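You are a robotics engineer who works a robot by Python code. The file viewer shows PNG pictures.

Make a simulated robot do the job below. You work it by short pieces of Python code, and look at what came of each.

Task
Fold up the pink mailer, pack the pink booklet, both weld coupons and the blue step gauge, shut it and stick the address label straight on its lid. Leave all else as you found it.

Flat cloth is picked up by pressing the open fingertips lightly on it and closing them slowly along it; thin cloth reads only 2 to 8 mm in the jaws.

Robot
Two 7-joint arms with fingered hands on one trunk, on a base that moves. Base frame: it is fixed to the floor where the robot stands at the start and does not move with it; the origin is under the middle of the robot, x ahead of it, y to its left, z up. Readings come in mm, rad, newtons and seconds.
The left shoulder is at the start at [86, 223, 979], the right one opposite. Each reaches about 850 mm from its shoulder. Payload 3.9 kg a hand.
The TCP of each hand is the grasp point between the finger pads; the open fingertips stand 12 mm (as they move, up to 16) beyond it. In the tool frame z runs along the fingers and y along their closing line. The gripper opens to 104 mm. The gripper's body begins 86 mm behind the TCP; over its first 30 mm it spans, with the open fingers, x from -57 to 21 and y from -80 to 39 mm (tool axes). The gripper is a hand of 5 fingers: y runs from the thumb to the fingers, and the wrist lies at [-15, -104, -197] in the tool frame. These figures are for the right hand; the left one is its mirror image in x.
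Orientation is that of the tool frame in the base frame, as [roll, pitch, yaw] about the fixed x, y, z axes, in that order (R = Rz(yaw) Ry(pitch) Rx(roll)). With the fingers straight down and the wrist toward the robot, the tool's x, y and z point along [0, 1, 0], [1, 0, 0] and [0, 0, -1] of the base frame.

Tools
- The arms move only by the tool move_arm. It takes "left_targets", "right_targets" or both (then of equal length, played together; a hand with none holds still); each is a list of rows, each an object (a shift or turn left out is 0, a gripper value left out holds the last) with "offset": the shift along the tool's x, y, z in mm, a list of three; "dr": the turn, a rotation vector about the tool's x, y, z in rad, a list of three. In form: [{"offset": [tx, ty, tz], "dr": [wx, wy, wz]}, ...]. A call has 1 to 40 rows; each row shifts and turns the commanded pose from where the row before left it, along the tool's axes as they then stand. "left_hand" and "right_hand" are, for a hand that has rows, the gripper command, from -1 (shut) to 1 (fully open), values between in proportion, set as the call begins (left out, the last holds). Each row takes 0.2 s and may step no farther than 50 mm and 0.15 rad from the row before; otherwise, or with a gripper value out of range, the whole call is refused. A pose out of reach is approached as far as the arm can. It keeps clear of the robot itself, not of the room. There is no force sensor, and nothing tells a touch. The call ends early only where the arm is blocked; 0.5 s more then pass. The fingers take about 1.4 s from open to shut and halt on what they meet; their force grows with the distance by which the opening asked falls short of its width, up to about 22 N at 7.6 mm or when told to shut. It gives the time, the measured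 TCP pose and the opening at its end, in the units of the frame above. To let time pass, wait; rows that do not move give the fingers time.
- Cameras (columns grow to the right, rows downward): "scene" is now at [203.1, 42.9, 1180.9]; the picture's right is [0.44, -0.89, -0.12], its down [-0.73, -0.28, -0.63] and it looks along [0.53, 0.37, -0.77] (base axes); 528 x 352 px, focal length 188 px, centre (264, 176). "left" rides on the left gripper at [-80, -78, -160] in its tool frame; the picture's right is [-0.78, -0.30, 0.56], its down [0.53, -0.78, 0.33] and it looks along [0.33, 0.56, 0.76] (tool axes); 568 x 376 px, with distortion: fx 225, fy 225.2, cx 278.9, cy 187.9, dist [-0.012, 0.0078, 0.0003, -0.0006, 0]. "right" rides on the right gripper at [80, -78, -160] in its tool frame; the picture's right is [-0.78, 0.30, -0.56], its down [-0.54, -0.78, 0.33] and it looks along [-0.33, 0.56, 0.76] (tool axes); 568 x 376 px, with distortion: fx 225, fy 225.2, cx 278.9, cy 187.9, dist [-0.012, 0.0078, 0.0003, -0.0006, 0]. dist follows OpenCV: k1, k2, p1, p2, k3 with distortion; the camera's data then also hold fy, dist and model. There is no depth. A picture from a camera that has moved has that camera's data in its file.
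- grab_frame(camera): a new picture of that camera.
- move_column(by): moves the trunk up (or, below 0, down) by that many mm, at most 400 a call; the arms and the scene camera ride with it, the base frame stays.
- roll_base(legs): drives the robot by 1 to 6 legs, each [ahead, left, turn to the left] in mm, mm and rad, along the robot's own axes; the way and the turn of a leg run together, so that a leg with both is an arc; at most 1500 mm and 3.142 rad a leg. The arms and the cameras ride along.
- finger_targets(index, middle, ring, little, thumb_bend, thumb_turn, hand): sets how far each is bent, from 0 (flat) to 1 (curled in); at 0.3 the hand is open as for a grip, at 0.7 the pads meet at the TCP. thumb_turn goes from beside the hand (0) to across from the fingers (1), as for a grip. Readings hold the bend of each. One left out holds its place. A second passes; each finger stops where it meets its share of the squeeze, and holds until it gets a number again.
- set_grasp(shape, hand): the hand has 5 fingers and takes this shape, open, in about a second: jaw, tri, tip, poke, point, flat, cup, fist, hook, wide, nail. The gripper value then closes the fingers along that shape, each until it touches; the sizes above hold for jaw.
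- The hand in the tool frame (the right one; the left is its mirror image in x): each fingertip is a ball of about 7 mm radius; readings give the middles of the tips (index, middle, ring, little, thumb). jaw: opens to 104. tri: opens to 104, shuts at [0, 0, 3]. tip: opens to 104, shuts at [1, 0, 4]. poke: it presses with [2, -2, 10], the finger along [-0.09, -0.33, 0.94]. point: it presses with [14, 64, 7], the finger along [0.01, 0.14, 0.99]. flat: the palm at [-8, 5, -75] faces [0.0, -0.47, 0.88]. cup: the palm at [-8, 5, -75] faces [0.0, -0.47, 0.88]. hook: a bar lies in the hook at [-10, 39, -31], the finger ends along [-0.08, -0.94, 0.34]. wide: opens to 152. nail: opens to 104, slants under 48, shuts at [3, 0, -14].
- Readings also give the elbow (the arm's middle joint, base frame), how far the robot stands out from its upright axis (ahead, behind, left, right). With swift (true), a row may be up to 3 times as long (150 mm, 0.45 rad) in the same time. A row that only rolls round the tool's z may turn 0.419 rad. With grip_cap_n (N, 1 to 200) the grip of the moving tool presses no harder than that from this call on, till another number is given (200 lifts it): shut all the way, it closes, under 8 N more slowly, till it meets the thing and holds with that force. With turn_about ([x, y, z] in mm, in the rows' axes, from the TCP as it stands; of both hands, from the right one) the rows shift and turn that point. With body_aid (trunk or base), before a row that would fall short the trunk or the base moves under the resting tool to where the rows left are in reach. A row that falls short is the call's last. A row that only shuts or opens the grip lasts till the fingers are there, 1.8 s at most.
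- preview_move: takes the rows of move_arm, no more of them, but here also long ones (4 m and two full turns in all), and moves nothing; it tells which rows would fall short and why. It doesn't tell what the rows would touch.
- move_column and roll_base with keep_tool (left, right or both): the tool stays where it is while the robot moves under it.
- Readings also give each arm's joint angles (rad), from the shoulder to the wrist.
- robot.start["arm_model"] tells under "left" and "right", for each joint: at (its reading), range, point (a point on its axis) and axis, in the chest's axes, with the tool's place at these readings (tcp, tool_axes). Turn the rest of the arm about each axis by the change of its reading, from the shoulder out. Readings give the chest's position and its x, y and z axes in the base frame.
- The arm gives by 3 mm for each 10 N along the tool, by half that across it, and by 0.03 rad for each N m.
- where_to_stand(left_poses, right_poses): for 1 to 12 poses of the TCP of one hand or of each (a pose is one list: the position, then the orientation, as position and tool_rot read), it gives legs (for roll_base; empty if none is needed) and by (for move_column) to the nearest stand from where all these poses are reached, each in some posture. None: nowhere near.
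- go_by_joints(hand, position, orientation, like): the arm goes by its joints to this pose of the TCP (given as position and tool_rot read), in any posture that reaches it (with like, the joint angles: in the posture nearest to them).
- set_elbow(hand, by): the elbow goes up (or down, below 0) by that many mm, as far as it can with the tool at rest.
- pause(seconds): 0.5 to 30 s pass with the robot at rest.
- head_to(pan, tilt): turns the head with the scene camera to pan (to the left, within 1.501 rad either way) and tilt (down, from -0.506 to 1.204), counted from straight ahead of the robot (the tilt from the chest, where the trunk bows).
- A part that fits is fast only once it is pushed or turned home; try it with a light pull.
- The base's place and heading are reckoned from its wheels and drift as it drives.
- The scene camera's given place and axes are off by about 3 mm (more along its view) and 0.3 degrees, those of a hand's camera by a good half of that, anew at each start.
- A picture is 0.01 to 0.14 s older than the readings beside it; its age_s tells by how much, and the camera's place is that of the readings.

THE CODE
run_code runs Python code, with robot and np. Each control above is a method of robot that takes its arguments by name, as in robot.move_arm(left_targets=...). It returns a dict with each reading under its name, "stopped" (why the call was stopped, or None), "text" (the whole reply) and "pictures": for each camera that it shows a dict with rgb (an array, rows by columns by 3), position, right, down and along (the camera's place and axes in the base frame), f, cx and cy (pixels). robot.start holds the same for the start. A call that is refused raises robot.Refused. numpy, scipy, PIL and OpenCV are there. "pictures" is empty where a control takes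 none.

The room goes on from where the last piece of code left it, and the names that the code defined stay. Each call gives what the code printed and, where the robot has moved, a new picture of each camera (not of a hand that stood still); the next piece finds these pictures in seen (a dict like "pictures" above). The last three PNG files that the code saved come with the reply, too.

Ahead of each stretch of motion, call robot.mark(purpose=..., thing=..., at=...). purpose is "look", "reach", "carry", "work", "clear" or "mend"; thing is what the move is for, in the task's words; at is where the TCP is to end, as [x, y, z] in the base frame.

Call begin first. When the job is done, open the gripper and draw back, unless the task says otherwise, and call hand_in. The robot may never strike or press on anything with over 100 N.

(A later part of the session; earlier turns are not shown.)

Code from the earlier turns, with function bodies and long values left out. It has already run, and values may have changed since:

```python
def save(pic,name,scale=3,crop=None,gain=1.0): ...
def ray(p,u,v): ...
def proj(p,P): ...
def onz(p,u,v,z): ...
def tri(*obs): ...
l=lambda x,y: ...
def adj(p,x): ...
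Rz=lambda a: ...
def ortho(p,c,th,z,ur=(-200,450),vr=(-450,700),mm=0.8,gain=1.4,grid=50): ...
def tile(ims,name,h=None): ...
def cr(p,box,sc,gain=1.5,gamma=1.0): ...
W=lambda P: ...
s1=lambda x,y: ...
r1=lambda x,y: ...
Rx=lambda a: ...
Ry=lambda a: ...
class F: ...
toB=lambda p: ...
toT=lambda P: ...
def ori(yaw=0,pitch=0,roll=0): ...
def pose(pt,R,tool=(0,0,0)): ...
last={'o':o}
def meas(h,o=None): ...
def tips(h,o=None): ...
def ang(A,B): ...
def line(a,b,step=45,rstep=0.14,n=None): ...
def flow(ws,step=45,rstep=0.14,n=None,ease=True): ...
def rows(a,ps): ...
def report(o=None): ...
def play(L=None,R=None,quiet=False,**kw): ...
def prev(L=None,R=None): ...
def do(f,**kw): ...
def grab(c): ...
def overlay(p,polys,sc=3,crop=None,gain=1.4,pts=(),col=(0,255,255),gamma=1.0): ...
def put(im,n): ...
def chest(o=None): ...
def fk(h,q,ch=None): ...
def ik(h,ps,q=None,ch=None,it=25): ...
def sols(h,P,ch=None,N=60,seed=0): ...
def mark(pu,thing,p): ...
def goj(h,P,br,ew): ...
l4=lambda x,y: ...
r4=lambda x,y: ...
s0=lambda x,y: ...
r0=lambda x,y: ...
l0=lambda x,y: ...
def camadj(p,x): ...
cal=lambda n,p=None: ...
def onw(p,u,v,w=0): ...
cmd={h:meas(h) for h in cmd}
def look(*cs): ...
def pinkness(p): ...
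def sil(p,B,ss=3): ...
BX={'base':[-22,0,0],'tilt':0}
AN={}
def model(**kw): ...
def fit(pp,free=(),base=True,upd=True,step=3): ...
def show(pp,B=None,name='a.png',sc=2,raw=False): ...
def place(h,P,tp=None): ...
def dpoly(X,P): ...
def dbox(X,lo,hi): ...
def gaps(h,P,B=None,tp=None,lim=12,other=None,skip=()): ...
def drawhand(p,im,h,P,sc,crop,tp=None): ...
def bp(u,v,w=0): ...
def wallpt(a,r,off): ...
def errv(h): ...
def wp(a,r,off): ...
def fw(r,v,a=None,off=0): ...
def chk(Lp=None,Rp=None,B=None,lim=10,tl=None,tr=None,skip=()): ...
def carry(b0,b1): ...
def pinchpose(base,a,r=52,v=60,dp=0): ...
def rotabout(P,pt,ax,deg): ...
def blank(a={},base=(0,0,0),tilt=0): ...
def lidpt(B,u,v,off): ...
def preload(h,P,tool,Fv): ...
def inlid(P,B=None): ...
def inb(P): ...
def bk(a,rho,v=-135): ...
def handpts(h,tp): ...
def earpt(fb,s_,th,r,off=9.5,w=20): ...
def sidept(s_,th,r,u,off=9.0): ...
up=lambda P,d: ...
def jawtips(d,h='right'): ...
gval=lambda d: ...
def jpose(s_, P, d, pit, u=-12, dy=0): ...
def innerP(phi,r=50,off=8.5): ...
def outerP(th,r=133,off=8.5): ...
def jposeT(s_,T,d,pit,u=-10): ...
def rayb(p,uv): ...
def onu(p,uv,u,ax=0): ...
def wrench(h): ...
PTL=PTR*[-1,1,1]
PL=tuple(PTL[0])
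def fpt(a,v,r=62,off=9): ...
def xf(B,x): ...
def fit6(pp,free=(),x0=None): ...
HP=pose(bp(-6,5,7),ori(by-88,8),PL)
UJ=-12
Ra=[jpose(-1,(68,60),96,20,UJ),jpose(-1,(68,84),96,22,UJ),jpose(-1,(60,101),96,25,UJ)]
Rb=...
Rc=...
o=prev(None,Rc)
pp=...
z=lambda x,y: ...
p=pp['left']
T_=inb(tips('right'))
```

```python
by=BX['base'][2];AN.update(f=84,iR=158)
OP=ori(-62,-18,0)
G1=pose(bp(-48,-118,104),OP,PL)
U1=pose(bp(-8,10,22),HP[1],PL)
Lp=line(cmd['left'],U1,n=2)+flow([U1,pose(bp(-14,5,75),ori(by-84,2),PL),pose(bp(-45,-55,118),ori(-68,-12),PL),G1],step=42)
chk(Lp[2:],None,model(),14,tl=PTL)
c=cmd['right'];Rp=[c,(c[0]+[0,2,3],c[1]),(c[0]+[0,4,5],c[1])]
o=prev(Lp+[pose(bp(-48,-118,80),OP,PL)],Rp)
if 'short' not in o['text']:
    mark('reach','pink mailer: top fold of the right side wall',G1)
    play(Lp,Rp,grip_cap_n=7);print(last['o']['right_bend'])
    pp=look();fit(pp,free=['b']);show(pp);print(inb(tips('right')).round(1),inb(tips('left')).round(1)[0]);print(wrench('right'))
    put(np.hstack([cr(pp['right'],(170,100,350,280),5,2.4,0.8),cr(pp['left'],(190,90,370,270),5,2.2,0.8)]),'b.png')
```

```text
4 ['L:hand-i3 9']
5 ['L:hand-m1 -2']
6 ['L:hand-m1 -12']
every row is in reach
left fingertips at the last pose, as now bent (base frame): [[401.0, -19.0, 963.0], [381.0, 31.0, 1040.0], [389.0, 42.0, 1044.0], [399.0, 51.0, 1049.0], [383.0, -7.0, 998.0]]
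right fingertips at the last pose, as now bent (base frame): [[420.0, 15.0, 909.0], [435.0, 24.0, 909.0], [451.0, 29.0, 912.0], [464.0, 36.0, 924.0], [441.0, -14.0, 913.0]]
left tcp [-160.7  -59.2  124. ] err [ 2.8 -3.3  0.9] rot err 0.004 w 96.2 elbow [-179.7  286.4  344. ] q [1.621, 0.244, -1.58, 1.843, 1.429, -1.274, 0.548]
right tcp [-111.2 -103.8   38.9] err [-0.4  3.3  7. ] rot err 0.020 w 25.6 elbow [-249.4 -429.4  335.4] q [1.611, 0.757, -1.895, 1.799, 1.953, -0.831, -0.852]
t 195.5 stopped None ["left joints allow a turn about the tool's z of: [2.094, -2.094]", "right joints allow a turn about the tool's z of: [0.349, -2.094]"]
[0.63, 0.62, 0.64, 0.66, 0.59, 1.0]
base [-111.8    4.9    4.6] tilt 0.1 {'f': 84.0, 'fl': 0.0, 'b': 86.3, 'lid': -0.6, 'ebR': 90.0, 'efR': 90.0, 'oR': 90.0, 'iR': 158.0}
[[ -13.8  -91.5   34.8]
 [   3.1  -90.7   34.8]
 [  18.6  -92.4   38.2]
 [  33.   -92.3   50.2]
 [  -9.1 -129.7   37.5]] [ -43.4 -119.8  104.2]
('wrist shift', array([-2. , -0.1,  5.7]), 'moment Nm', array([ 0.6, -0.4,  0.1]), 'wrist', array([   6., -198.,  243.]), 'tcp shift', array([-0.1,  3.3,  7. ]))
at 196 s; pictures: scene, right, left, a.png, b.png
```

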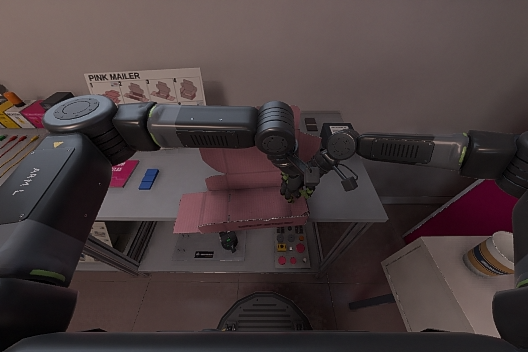

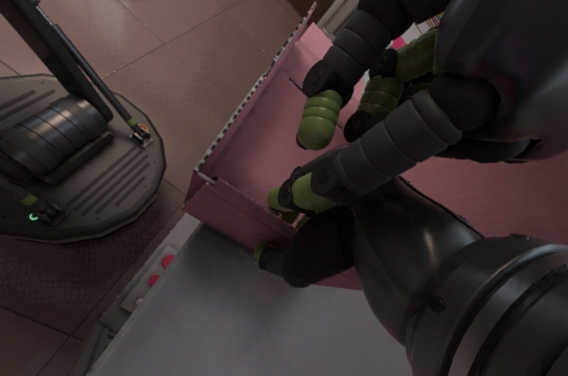

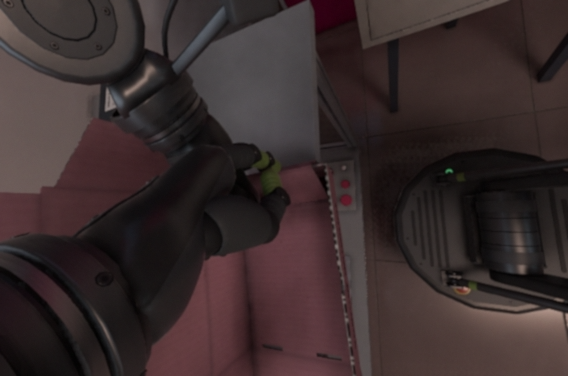

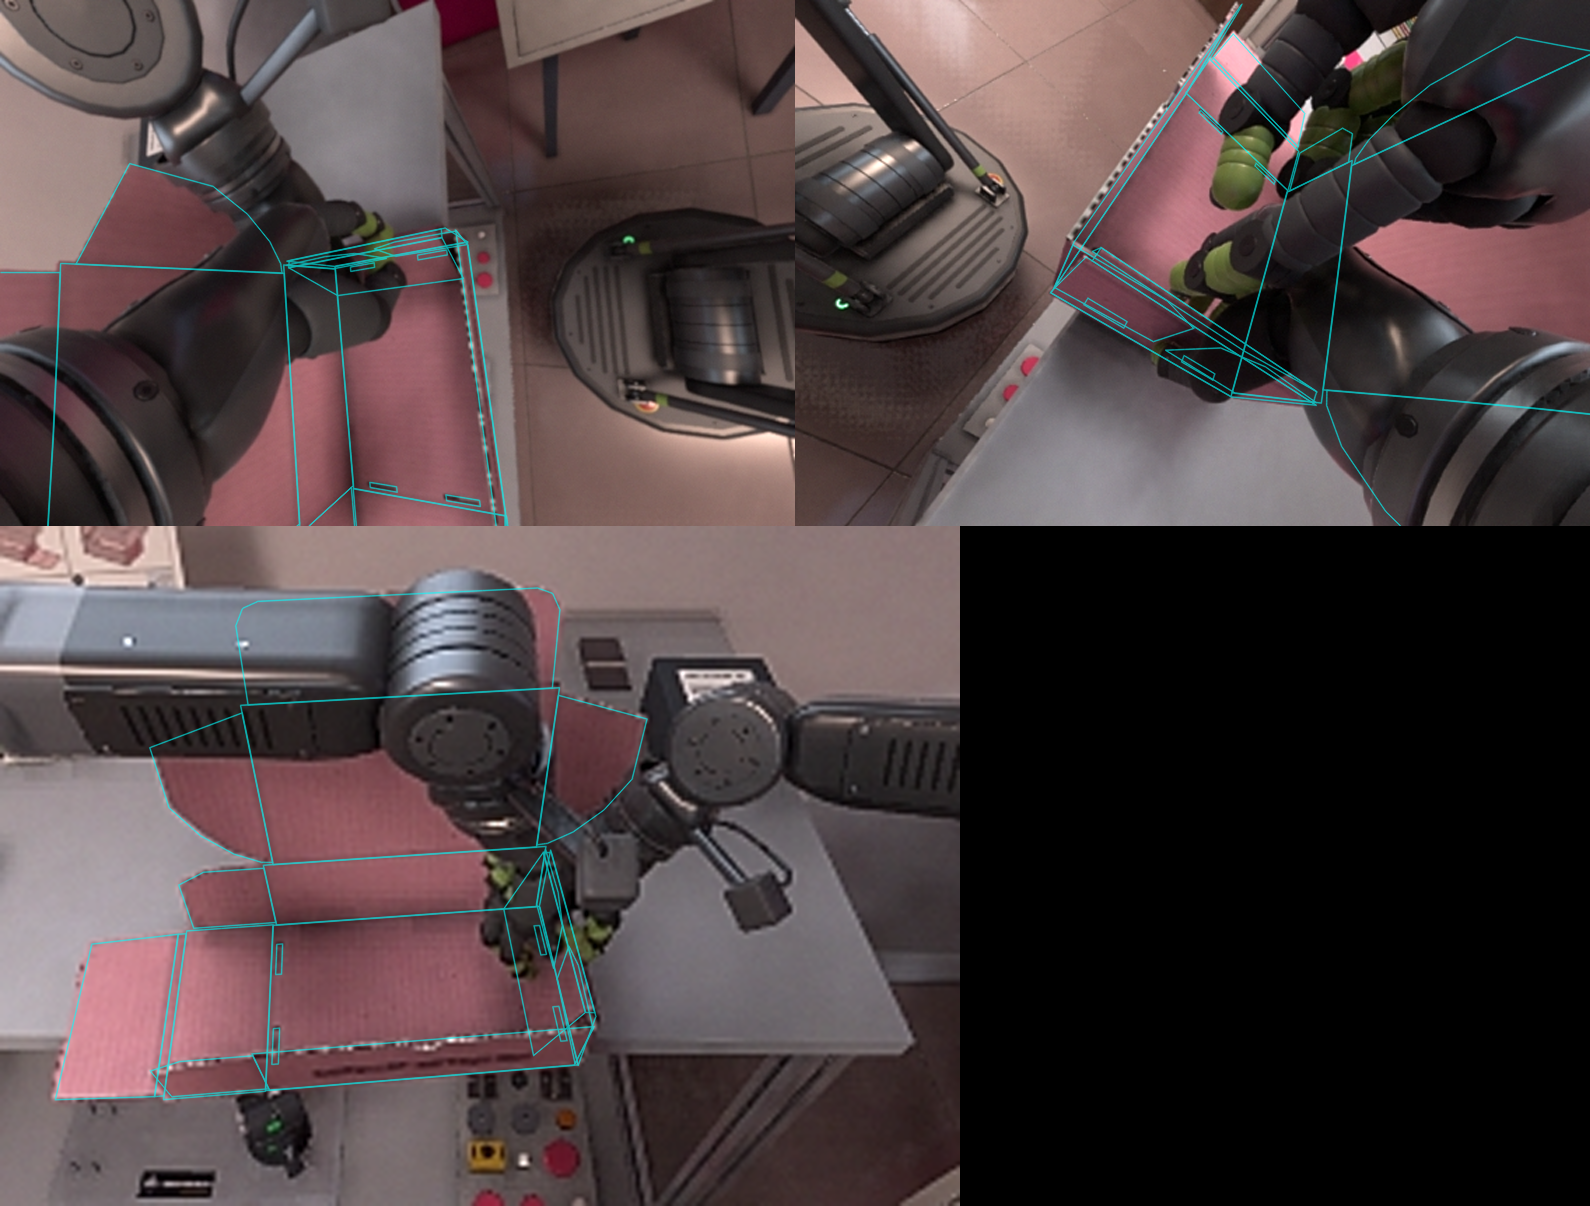

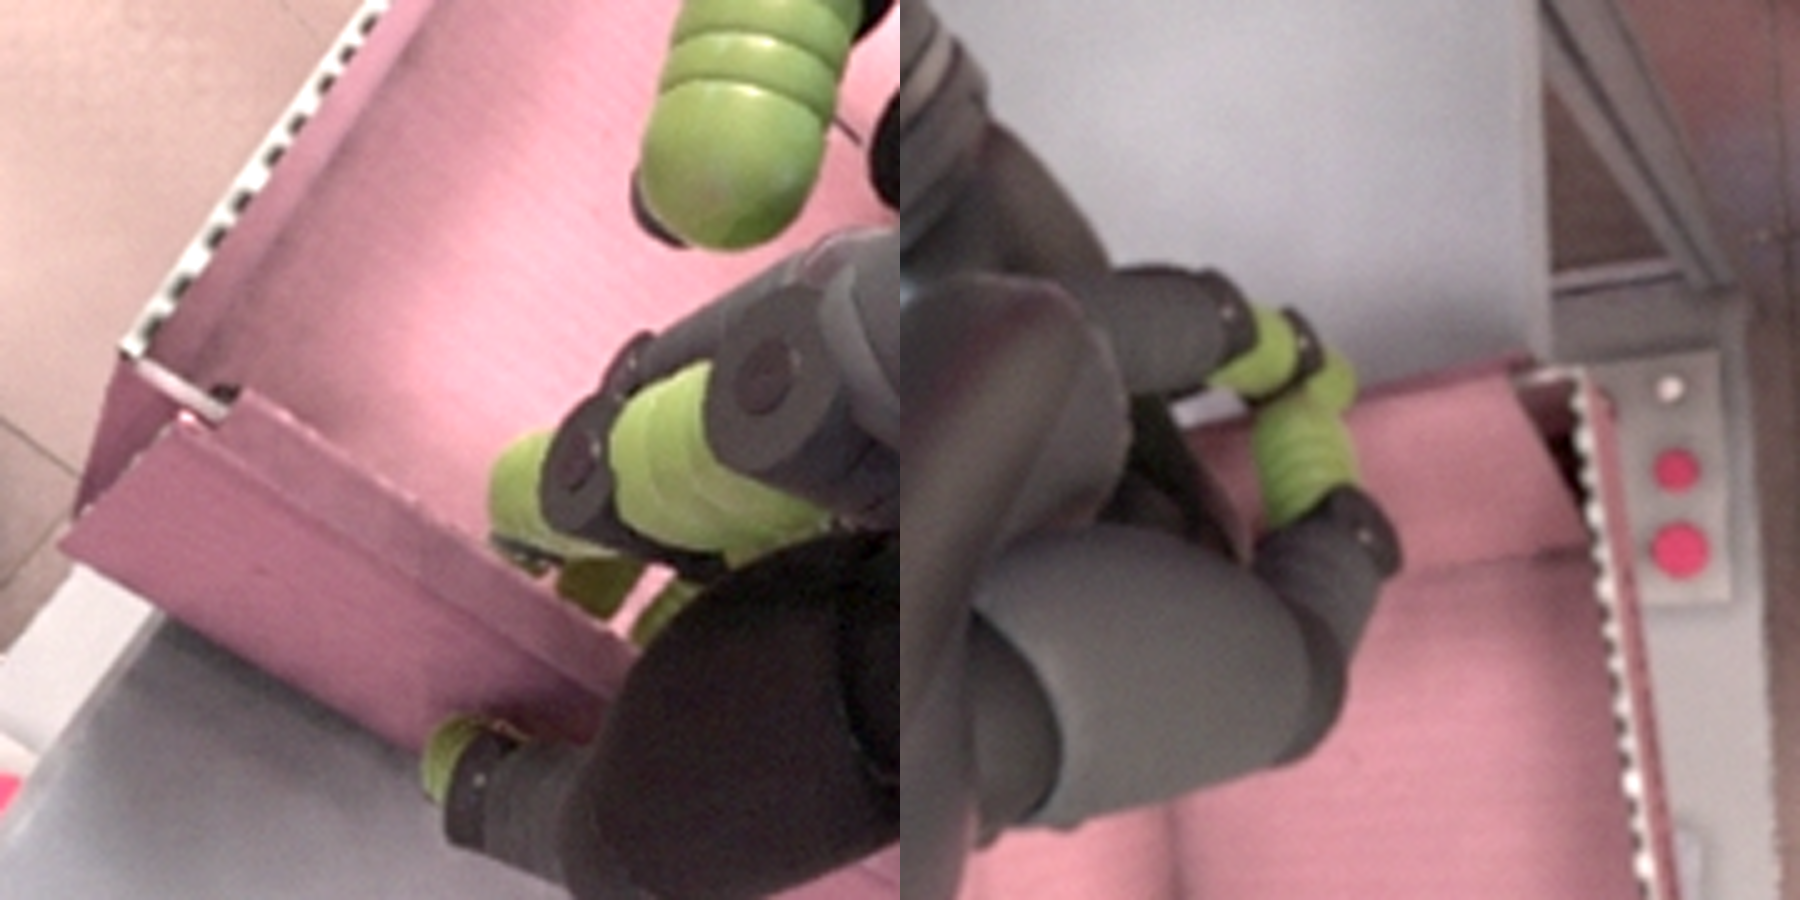

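```python
def hgap(P,tl=PTL,h='left',oth=None):
    X,r,N=place(h,P,tl);o_='right' if h=='left' else 'left';Y,ry,M=oth or place(o_,meas(o_))
    D=np.linalg.norm(X[:,None]-Y[None],axis=2)-r[:,None]-ry[None];i,j=np.unravel_index(D.argmin(),D.shape);return round(D[i,j]),str(N[i]),str(M[j]),inb(X[i]).round(0).tolist()
print('now',hgap(meas('left')))
for u in(-48,-56):
  for yaw,pit,rol in[(-62,-18,0),(-62,-18,-15),(-45,-18,0),(-30,-15,0),(-45,-5,0),(-30,-5,0),(-62,-5,-15),(-75,-15,-25),(-15,-10,0)]:
    P=pose(bp(u,-115,85),ori(yaw,pit,rol),PL);q,e,_=ik('left',line(meas('left'),P),it=15)[-1]
    print(u,yaw,pit,rol,hgap(P),q.round(1),round(e))
```

```text
now (-13, 'm1', 'palm', [-25.0, -101.0, 150.0])
-48 -62 -18 0 (-18, 'r1', 'palm', [-17.0, -84.0, 135.0]) [ 1.6  0.3 -1.6  1.9  1.4 -1.3  0.6] 0
-48 -62 -18 -15 (-20, 'm1', 'palm', [-15.0, -92.0, 140.0]) [ 1.5  0.3 -1.5  1.7  1.6 -1.2  0.3] 0
-48 -45 -18 0 (-9, 'r1', 'palm', [-27.0, -76.0, 135.0]) [ 1.6  0.2 -1.6  1.9  1.3 -1.3  1. ] 0
-48 -30 -15 0 (3, 'r1', 'palm', [-40.0, -71.0, 134.0]) [ 1.6  0.2 -1.7  2.   1.2 -1.4  1.3] 0
-48 -45 -5 0 (-2, 'r1', 'palm', [-34.0, -68.0, 131.0]) [ 1.5  0.3 -1.6  2.1  1.  -1.2  1.1] 0
-48 -30 -5 0 (10, 'r1', 'palm', [-47.0, -66.0, 131.0]) [ 1.6  0.2 -1.7  2.1  0.9 -1.4  1.5] 0
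-48 -62 -5 -15 (-15, 'm1', 'palm', [-24.0, -82.0, 128.0]) [ 1.4  0.5 -1.5  1.9  1.4 -1.   0.4] 0
-48 -75 -15 -25 (-22, 'r1', 'palm', [18.0, -87.0, 135.0]) [ 1.4  0.3 -1.4  1.5  1.8 -1.3 -0.1] 0
-48 -15 -10 0 (16, 'm1', 'palm', [-56.0, -88.0, 129.0]) [ 1.6  0.1 -1.7  2.   1.1 -1.5  1.7] 0
-56 -62 -18 0 (-14, 'r1', 'palm', [-25.0, -84.0, 135.0]) [ 1.6  0.3 -1.6  1.9  1.4 -1.3  0.6] 0
-56 -62 -18 -15 (-18, 'r1', 'palm', [-14.0, -80.0, 123.0]) [ 1.5  0.3 -1.5  1.8  1.6 -1.2  0.4] 0
-56 -45 -18 0 (-3, 'r1', 'palm', [-35.0, -76.0, 135.0]) [ 1.6  0.2 -1.6  2.   1.3 -1.3  1. ] 0
-56 -30 -15 0 (10, 'r1', 'palm', [-48.0, -71.0, 134.0]) [ 1.6  0.2 -1.7  2.   1.2 -1.4  1.4] 0
-56 -45 -5 0 (5, 'r1', 'palm', [-42.0, -68.0, 131.0]) [ 1.5  0.3 -1.7  2.1  1.  -1.3  1.1] 0
-56 -30 -5 0 (17, 'r1', 'palm', [-55.0, -66.0, 131.0]) [ 1.6  0.2 -1.7  2.2  0.9 -1.4  1.5] 0
-56 -62 -5 -15 (-13, 'r1', 'palm', [-17.0, -69.0, 126.0]) [ 1.4  0.5 -1.5  1.9  1.4 -1.   0.5] 0
-56 -75 -15 -25 (-20, 'l1', 'palm', [23.0, -82.0, 129.0]) [ 1.4  0.3 -1.4  1.5  1.8 -1.3 -0.1] 0
-56 -15 -10 0 (24, 'm1', 'palm', [-64.0, -88.0, 129.0]) [ 1.6  0.1 -1.7  2.1  1.1 -1.5  1.8] 0
at 196 s; pictures: none, as the robot has not moved
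```

```python
for n,a,b in[('ridge',(219.6,177.6),(311,164.6)),('outer top',(206.6,182.6),(315.4,161)),('front wall corner',(195,169.5),(326.5,163.5)),('sp base',(214.6,184.5),(311,161.7))]:
    X,e=tri((pp['right'],*a),(pp['left'],*b));print(n,inb(toT(X)).round(1),e.round(1))
X,e=tri((pp['right'],274.5,198),(pp['left'],275,166));print('Ltip',inb(toT(X)).round(1),e,inb(tips('left'))[0])
```

```text
ridge [ -74.7 -117.4   86.7] [1. 1.]
outer top [ -78.3 -121.6   80.9] [1.3 1.3]
front wall corner [ -88.  -117.5   77.5] [0.8 0.8]
sp base [ -74.4 -121.2   83.6] [1.2 1.2]
Ltip [ -45.7 -118.6  106.2] [2.2 2.2] [ -43.4 -119.8  104.2]
at 196 s; pictures: none, as the robot has not moved
```

```python
OP=ori(-22,-12,0)
PP=pose(bp(-49,-117.5,90),OP,PL)
c=cmd['left']
Lp=flow([c,pose(bp(-53,-116,107),ori(-42,-15),PL),pose(bp(-50,-117,100),OP,PL)],step=30)+[PP,preload('left',PP,PL,(0,0,10)),preload('left',up(PP,-2),PL,(0,0,19)),preload('left',up(PP,-4),PL,(0,0,25))]
print([hgap(P)[0] for P in Lp])
o=prev(Lp,None)
if 'short' not in o['text'] and hgap(up(PP,-5))[0]>5:
    mark('work','pink mailer: top fold of the right side wall',up(PP,-4))
    play(Lp,[cmd['right']],grip_cap_n=4.5);print(last['o']['right_bend'],last['o']['left_bend'])
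    pp=look();show(pp);print(inb(tips('right')).round(1),inb(tips('left')).round(1)[0]);print(wrench('right'),wrench('left'))
    put(np.hstack([cr(pp['right'],(170,100,350,280),5,2.4,0.8),cr(pp['left'],(190,90,370,270),5,2.2,0.8)]),'b.png')
```

```text
[-6, 1, 6, 9, 12, 13, 14, 12, 17, 21, 24]
every row is in reach
left fingertips at the last pose, as now bent (base frame): [[378.0, -17.0, 952.0], [330.0, 6.0, 1028.0], [328.0, 20.0, 1033.0], [330.0, 33.0, 1038.0], [356.0, -20.0, 987.0]]
left tcp [-215.9  -75.4   98.7] err [ 3.1 -5.7 11. ] rot err 0.068 w 0.0 elbow [-175.3  247.4  341.8] q [1.597, 0.127, -1.669, 2.054, 1.127, -1.478, 1.583]
right tcp [-110.8 -105.9   34.3] err [0.  1.2 2.4] rot err 0.015 w 26.7 elbow [-251.4 -430.   337.8] q [1.595, 0.749, -1.904, 1.784, 1.948, -0.82, -0.86]
t 198.2 stopped None ["left joints allow a turn about the tool's z of: [2.618, -1.92]", "right joints allow a turn about the tool's z of: [0.349, -2.618]"]
[0.62, 0.61, 0.63, 0.66, 0.58, 1.0] [0.19, 1.0, 1.0, 1.0, 0.99, 0.88]
[[ -14.3  -93.5   28.5]
 [   2.3  -91.7   29.3]
 [  19.3  -92.7   32.9]
 [  33.2  -94.2   45.5]
 [  -7.1 -133.6   32.9]] [ -52.1 -119.4   87.1]
('wrist shift', array([-1.7, -0.5,  1.8]), 'moment Nm', array([ 0.3, -0.4,  0.2]), 'wrist', array([   6., -199.,  239.]), 'tcp shift', array([0.1, 1.2, 2.4])) ('wrist shift', array([-8.4,  3.9,  7.6]), 'moment Nm', array([-1.5, -1.7, -0.1]), 'wrist', array([-153.,  -34.,  315.]), 'tcp shift', array([ 2.6, -5.9, 11. ]))
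at 198 s; pictures: scene, right, left, a.png, b.png
```

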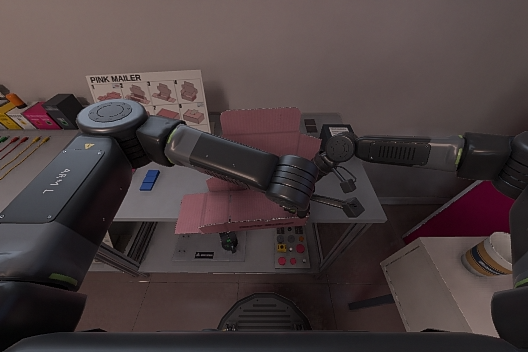

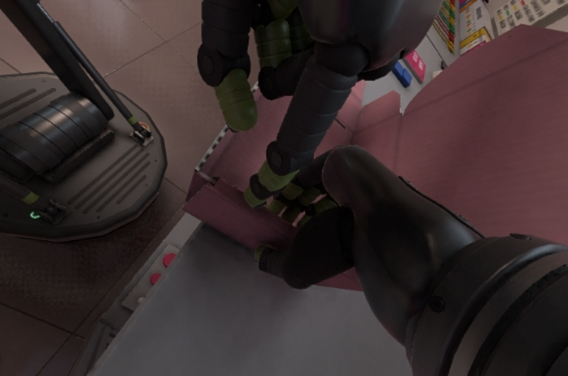

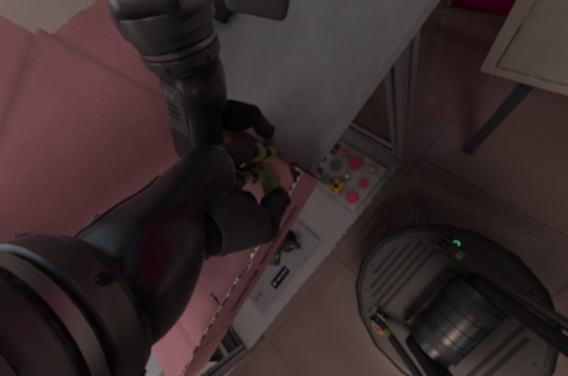

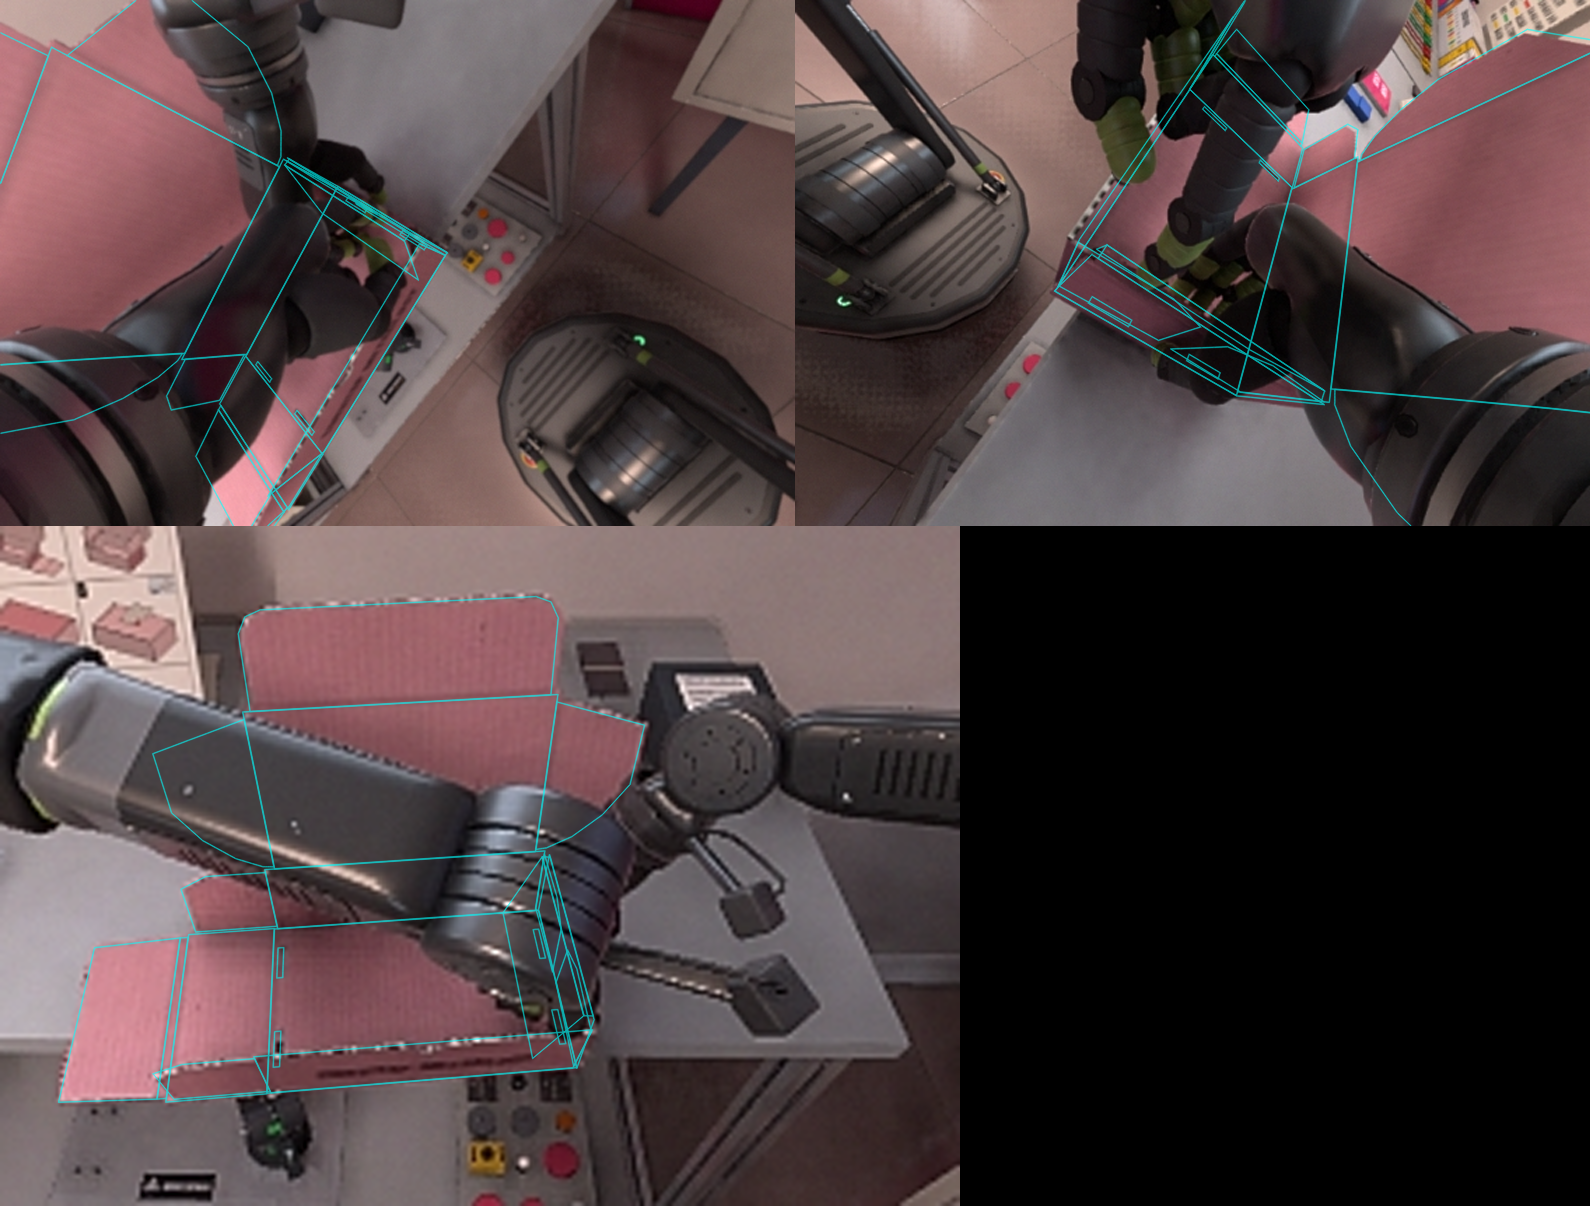

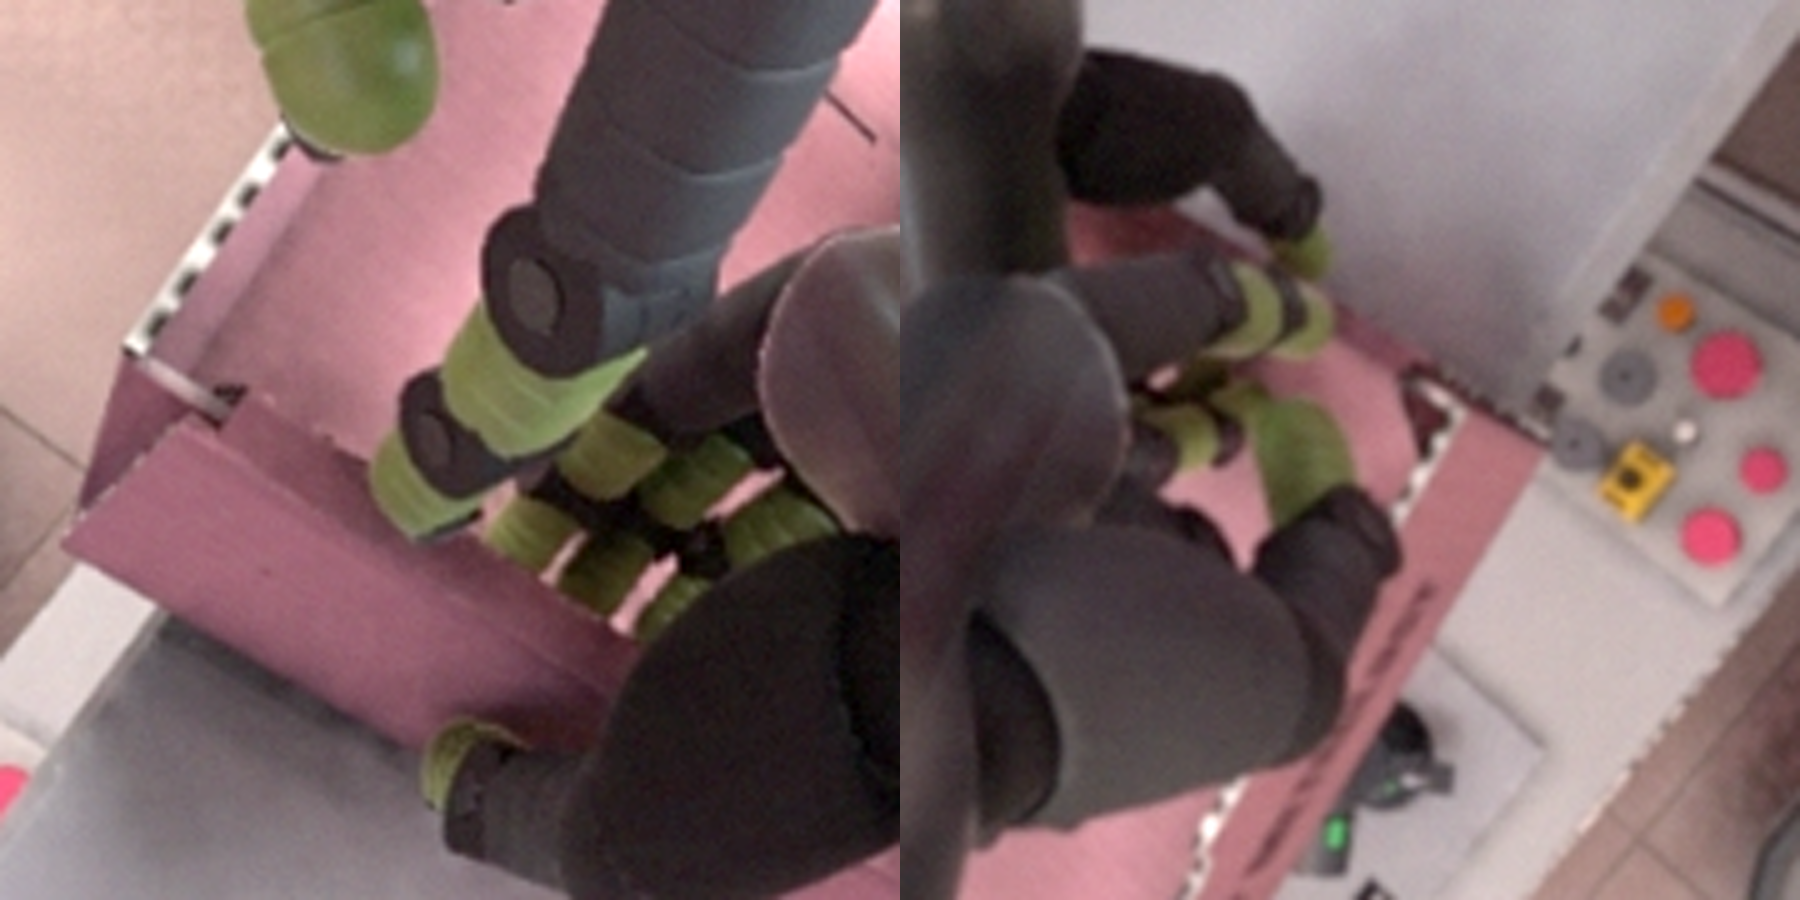

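```python
fit(pp);print(inb(tips('right')).round(1),inb(tips('left')).round(1)[0])
Rn=jposeT(-1,(-9.5,32),52,-4,-8)
print(inb(Rn[0]),inb(cmd['right'][0]))
tl=tips('left')[0];PLb=(-13,72,-6)
P2=pose(tl-[0,0,3],ori(-22,-18,0),PL)
Lp=[preload('left',P2,PL,(0,0,27)),preload('left',up(P2,-2),PL,(0,0,32)),preload('left',up(P2,-4),PL,(0,0,36))]
print([hgap(P)[0] for P in Lp],hgap(up(P2,-2)),Lp[0][0]-cmd['left'][0],ang(Lp[0][1],cmd['left'][1]))
Lp=line(cmd['left'],Lp[0],n=2)+Lp[1:]
o=prev(Lp,[Rn])
if 'short' not in o['text'] and hgap(up(P2,-2))[0]>3:
    mark('work','pink mailer: top fold of the right side wall',up(P2,-2))
    play(Lp,[Rn],right_hand=gval(54));print(last['o']['right_bend'],last['o']['left_bend'])
    pp=look();fit(pp);show(pp);print(inb(tips('right')).round(1),inb(tips('left')).round(1)[0]);print(wrench('right'),wrench('left'))
    put(np.hstack([cr(pp['right'],(170,100,350,280),5,2.4,0.8),cr(pp['left'],(190,90,370,270),5,2.2,0.8)]),'b.png')
```

```text
base [-112.1    2.4    4.3] tilt 0.1 {'f': 84.0, 'fl': 0.0, 'b': 86.3, 'lid': -0.6, 'ebR': 90.0, 'efR': 90.0, 'oR': 90.0, 'iR': 158.0}
[[ -13.4  -91.1   28.5]
 [   3.2  -89.2   29.3]
 [  20.3  -90.1   32.9]
 [  34.2  -91.5   45.5]
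 [  -5.9 -131.1   32.9]] [ -51.  -117.2   87.1]
[  -8.  -103.3   34.2] [  -7.1 -109.3   31.9]
[19, 20, 20] (10, 'm1', 'palm', [-48.0, -93.0, 145.0]) [ 1.  -3.3  6.2] 0.09224179786886907
every row is in reach
left fingertips at the last pose, as now bent (base frame): [[385.0, -20.0, 944.0], [333.0, 5.0, 1026.0], [332.0, 18.0, 1031.0], [334.0, 31.0, 1036.0], [354.0, -21.0, 982.0]]
right fingertips at the last pose, as now bent (base frame): [[417.0, 21.0, 910.0], [432.0, 29.0, 910.0], [447.0, 35.0, 914.0], [462.0, 40.0, 927.0], [440.0, -12.0, 914.0]]
left tcp [-223.9  -71.1   87.9] err [-1.1 -1.8  0.8] rot err 0.004 w 95.5 elbow [-171.9  238.1  333.4] q [1.573, 0.098, -1.653, 1.943, 1.299, -1.508, 1.477]
right tcp [-114.6 -102.6   32.8] err [-2.4 -1.4 -1.3] rot err 0.004 w 39.2 elbow [-247.7 -429.6  337.6] q [1.592, 0.752, -1.908, 1.803, 1.934, -0.801, -0.827]
t 200.2 stopped None ["left joints allow a turn about the tool's z of: [2.443, -1.745]", "right joints allow a turn about the tool's z of: [0.349, -2.618]"]
[0.55, 0.55, 0.55, 0.55, 0.56, 1.0] [0.29, 1.0, 1.0, 1.0, 0.99, 0.88]
base [-120.1   -0.9    6.3] tilt 0.1 {'f': 84.0, 'fl': 0.0, 'b': 86.3, 'lid': -0.6, 'ebR': 90.0, 'efR': 90.0, 'oR': 90.0, 'iR': 158.0}
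[[ -10.5  -73.7   26.8]
 [   6.   -75.2   26.9]
 [  22.   -75.3   30.7]
 [  38.8  -72.5   42.4]
 [  -6.8 -129.9   31.9]] [-66.3 -96.6  61.8]
('wrist shift', array([-2. , -1.8, -1.7]), 'moment Nm', array([0.1, 0.1, 0.1]), 'wrist', array([   7., -193.,  236.]), 'tcp shift', array([-2.5, -1.1, -1.3])) ('wrist shift', array([-1.9, -2.2,  0.9]), 'moment Nm', array([ 0.1, -0.1, -0.1]), 'wrist', array([-121.,  -45.,  311.]), 'tcp shift', array([-1.3, -1.6,  0.8]))
at 200 s; pictures: scene, right, left, a.png, b.png
```

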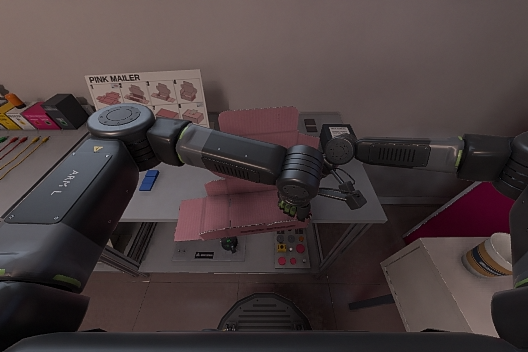

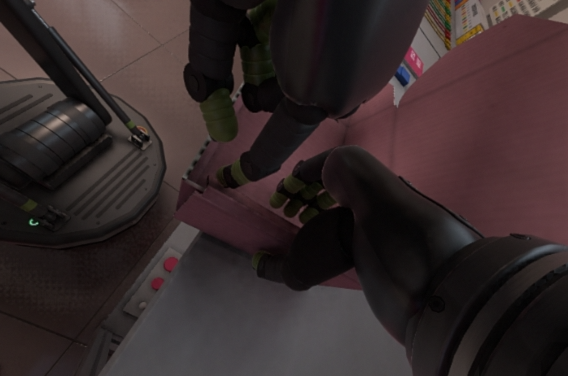

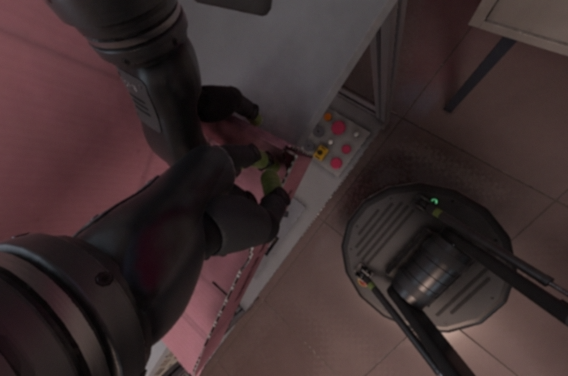

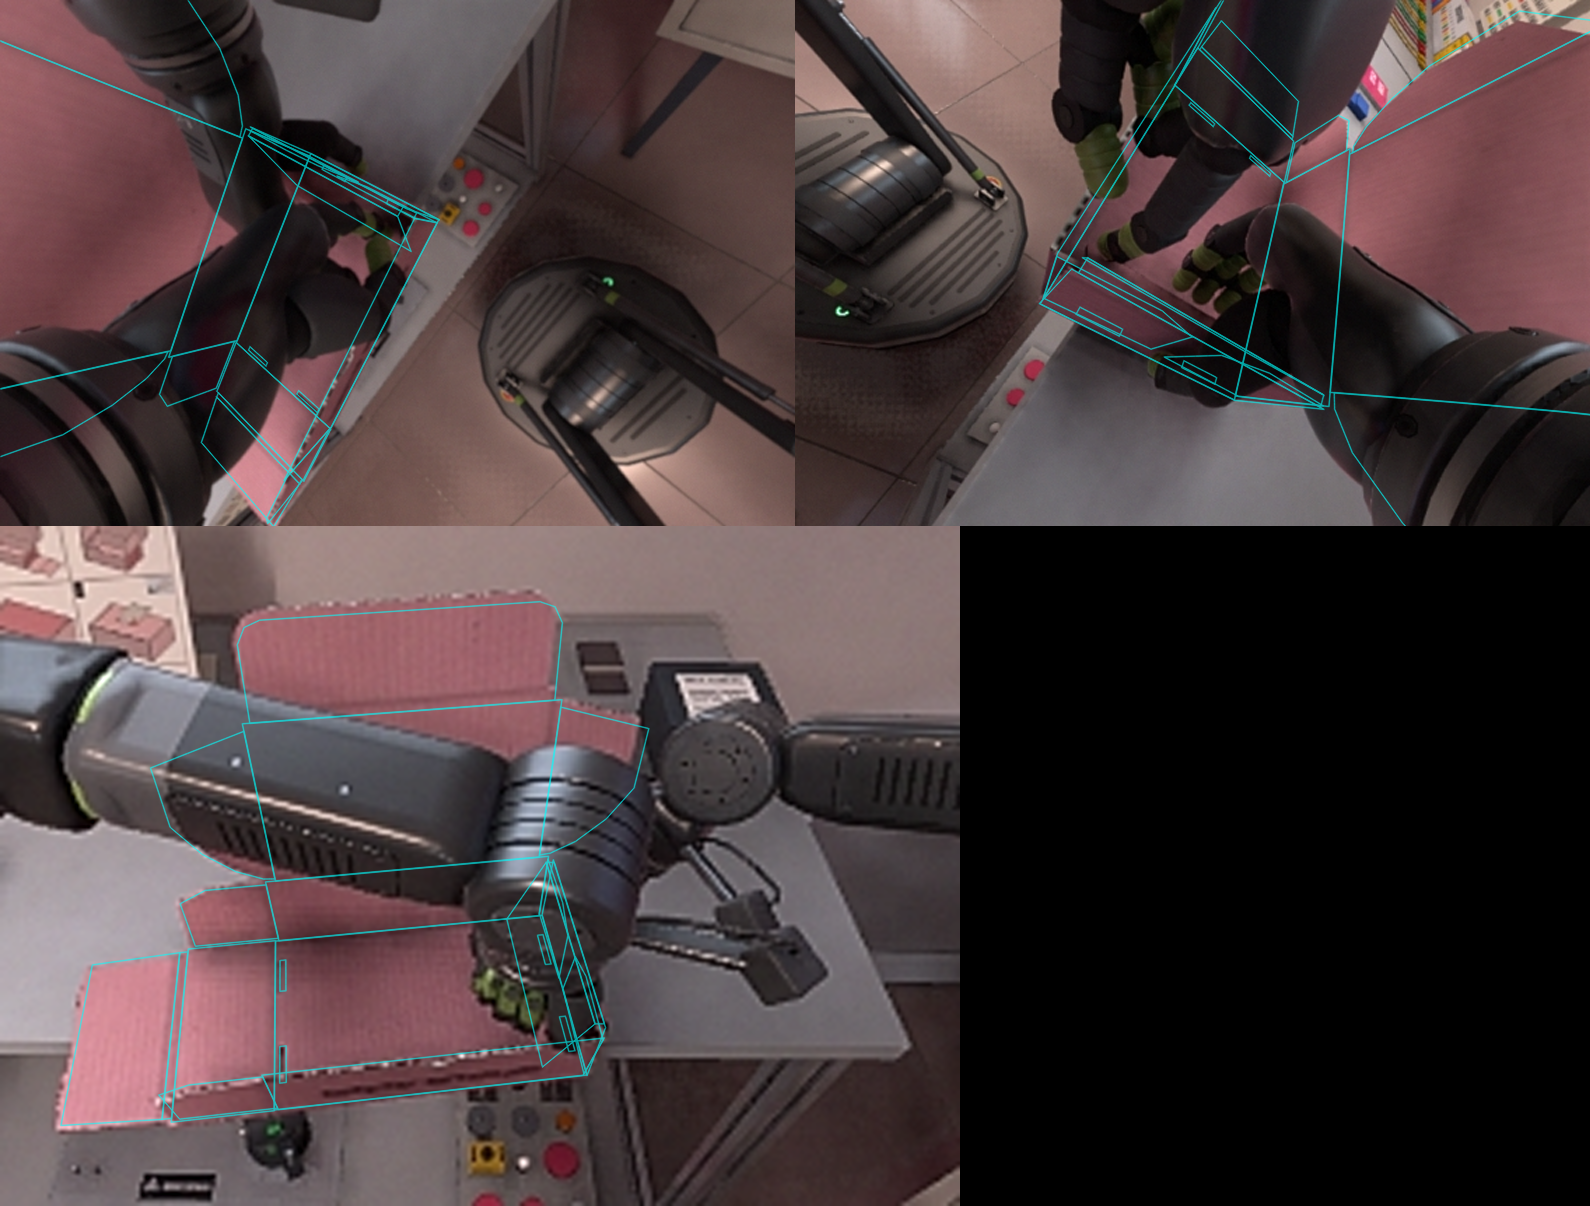

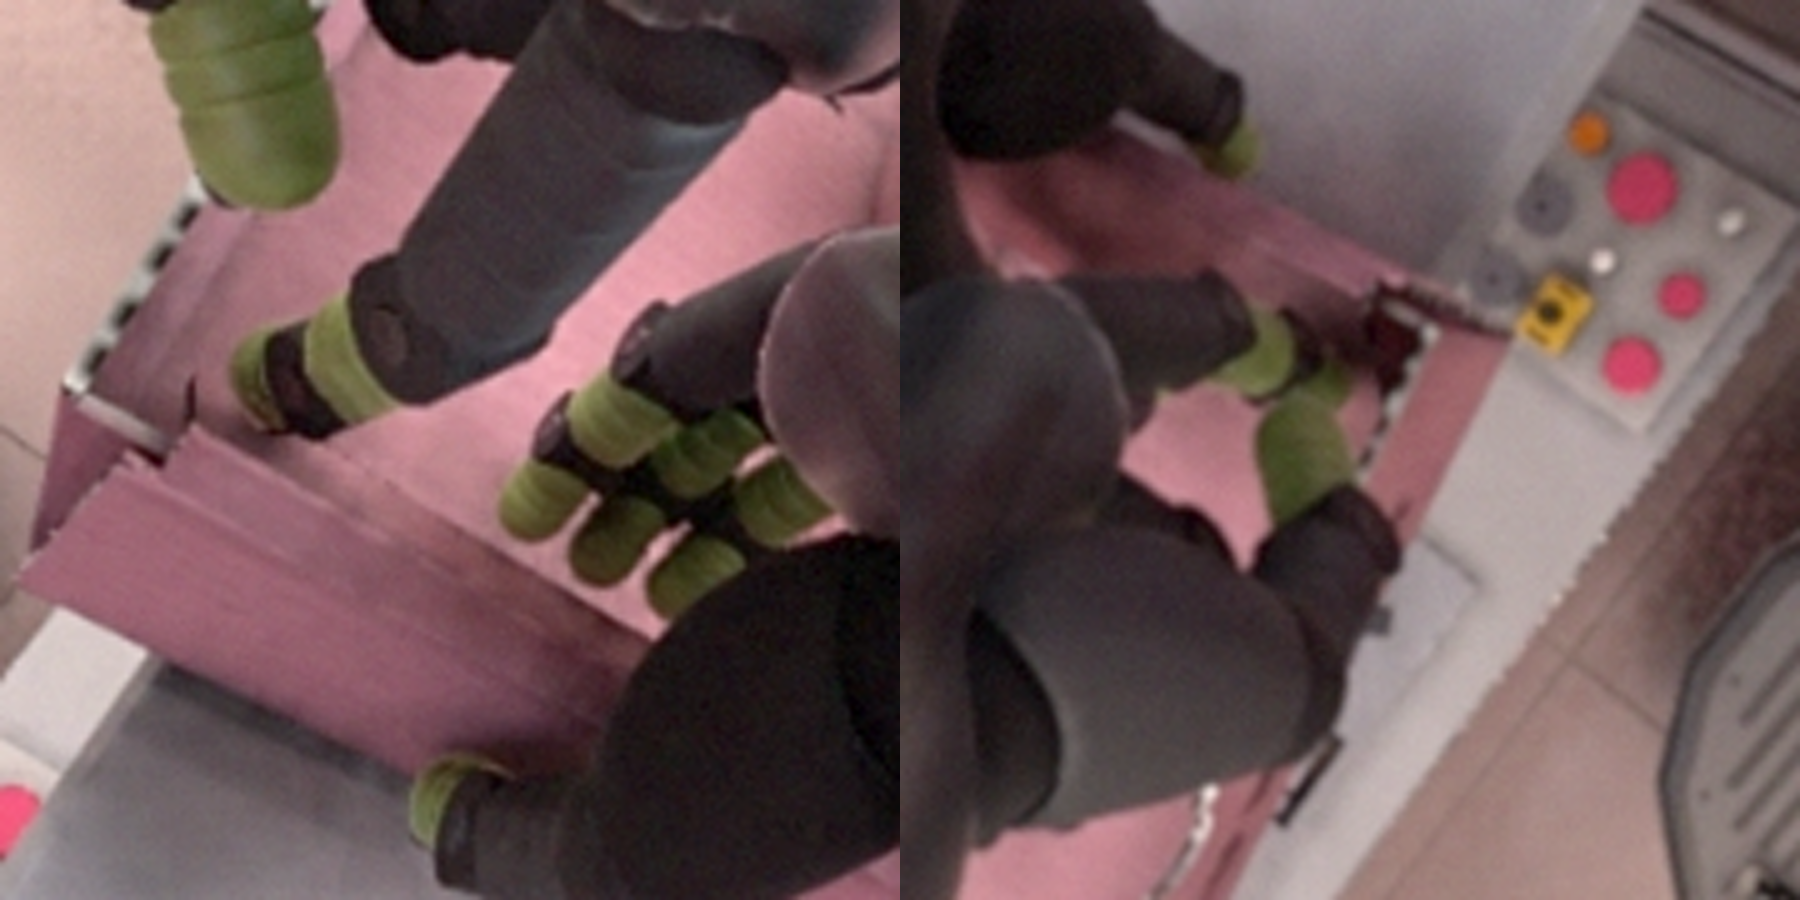

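```python
KEEP={'E':pp}
a=cr(pp['right'],(170,165,230,225),15,3.0,0.75);b=cr(pp['left'],(270,125,330,185),15,3.0,0.75)
put(np.hstack([a,b]),'b.png')
```

```text
at 200 s; pictures: b.png
```

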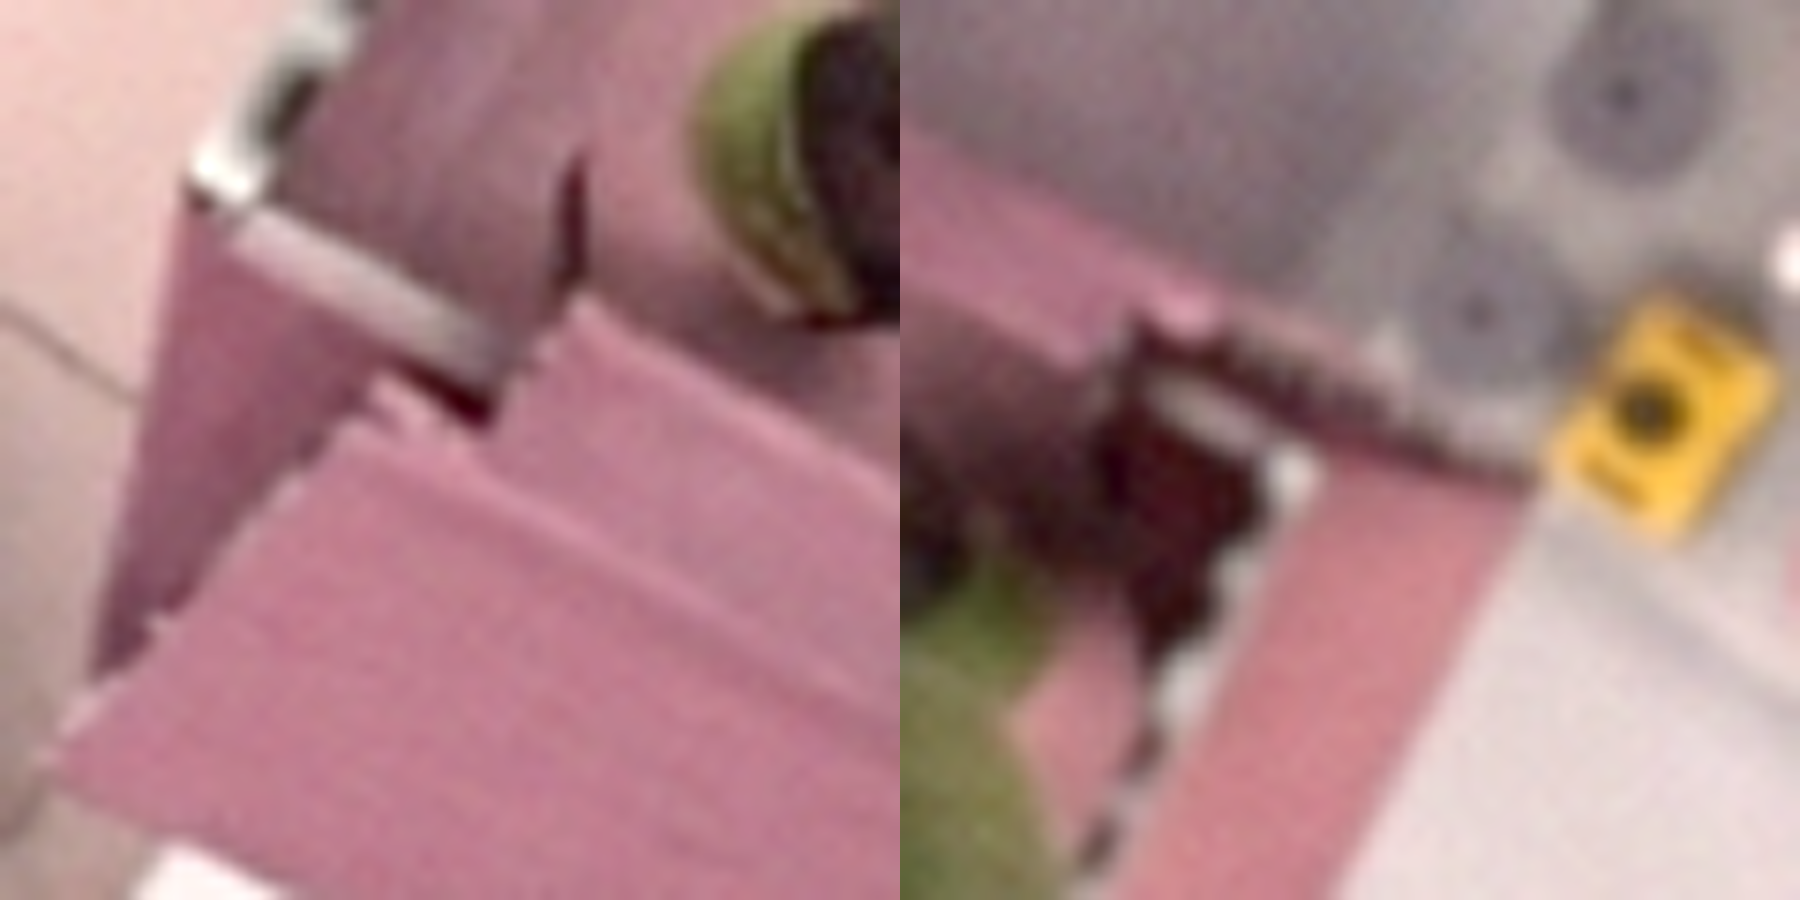

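```python
by=BX['base'][2];AN.update(f=83,oR=85,iR=148)
Rn=[jpose(-1,(43,36),55,-2,-9),jpose(-1,(43,43),55,1,-9)]
c=cmd['left'];JT=jawtips(104,'left')
OH=ori(by-22,-17,0)
H6=pose(bp(-10,28,7),OH,JT[1]);print(inb(JT@H6[1].T+H6[0]).round(0),gaps('left',H6,model(),JT,12),hgap(H6,JT))
UP=up(H6,88)
Lup=flow([c,(c[0]+[-4,3,48],c[1]),(UP[0]+[-12,-35,12],ori(-19,-17)),UP],step=42)
print([hgap(P)[0] for P in Lup]);chk(Lup,None,model(),6,tl=PTL);print(gaps('left',UP,model(),jawtips(119,'left'),20),gaps('left',UP,model(),PTL,20))
Ldn=line(UP,up(H6,10),step=35)+[H6,preload('left',H6,JT[1],(0,0,8)),preload('left',H6,JT[1],(0,0,15))]
chk(Ldn[:3],None,model(),6,tl=JT)
o=prev(Lup+Ldn,Rn)
```

```text
[[ -16.   12.    8.]
 [ -10.   28.    7.]
 [  -2.   43.   11.]
 [   7.   56.   28.]
 [-106.   55.   39.]] ['floor-m3 -0', 'f-t2 1', 'table-m3 2'] (42, 'i1', 'm1', [-13.0, 9.0, 73.0])
[29, 34, 21, 15, 32, 40]
[] []
2 ['L:f-t2 4']
every row is in reach
left fingertips at the last pose, as now bent (base frame): [[371.0, 94.0, 882.0], [321.0, 113.0, 961.0], [318.0, 127.0, 965.0], [319.0, 140.0, 970.0], [349.0, 89.0, 919.0]]
right fingertips at the last pose, as now bent (base frame): [[409.0, 23.0, 924.0], [424.0, 30.0, 924.0], [439.0, 38.0, 928.0], [452.0, 47.0, 941.0], [440.0, -23.0, 924.0]]
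at 201 s; pictures: scene, left
```

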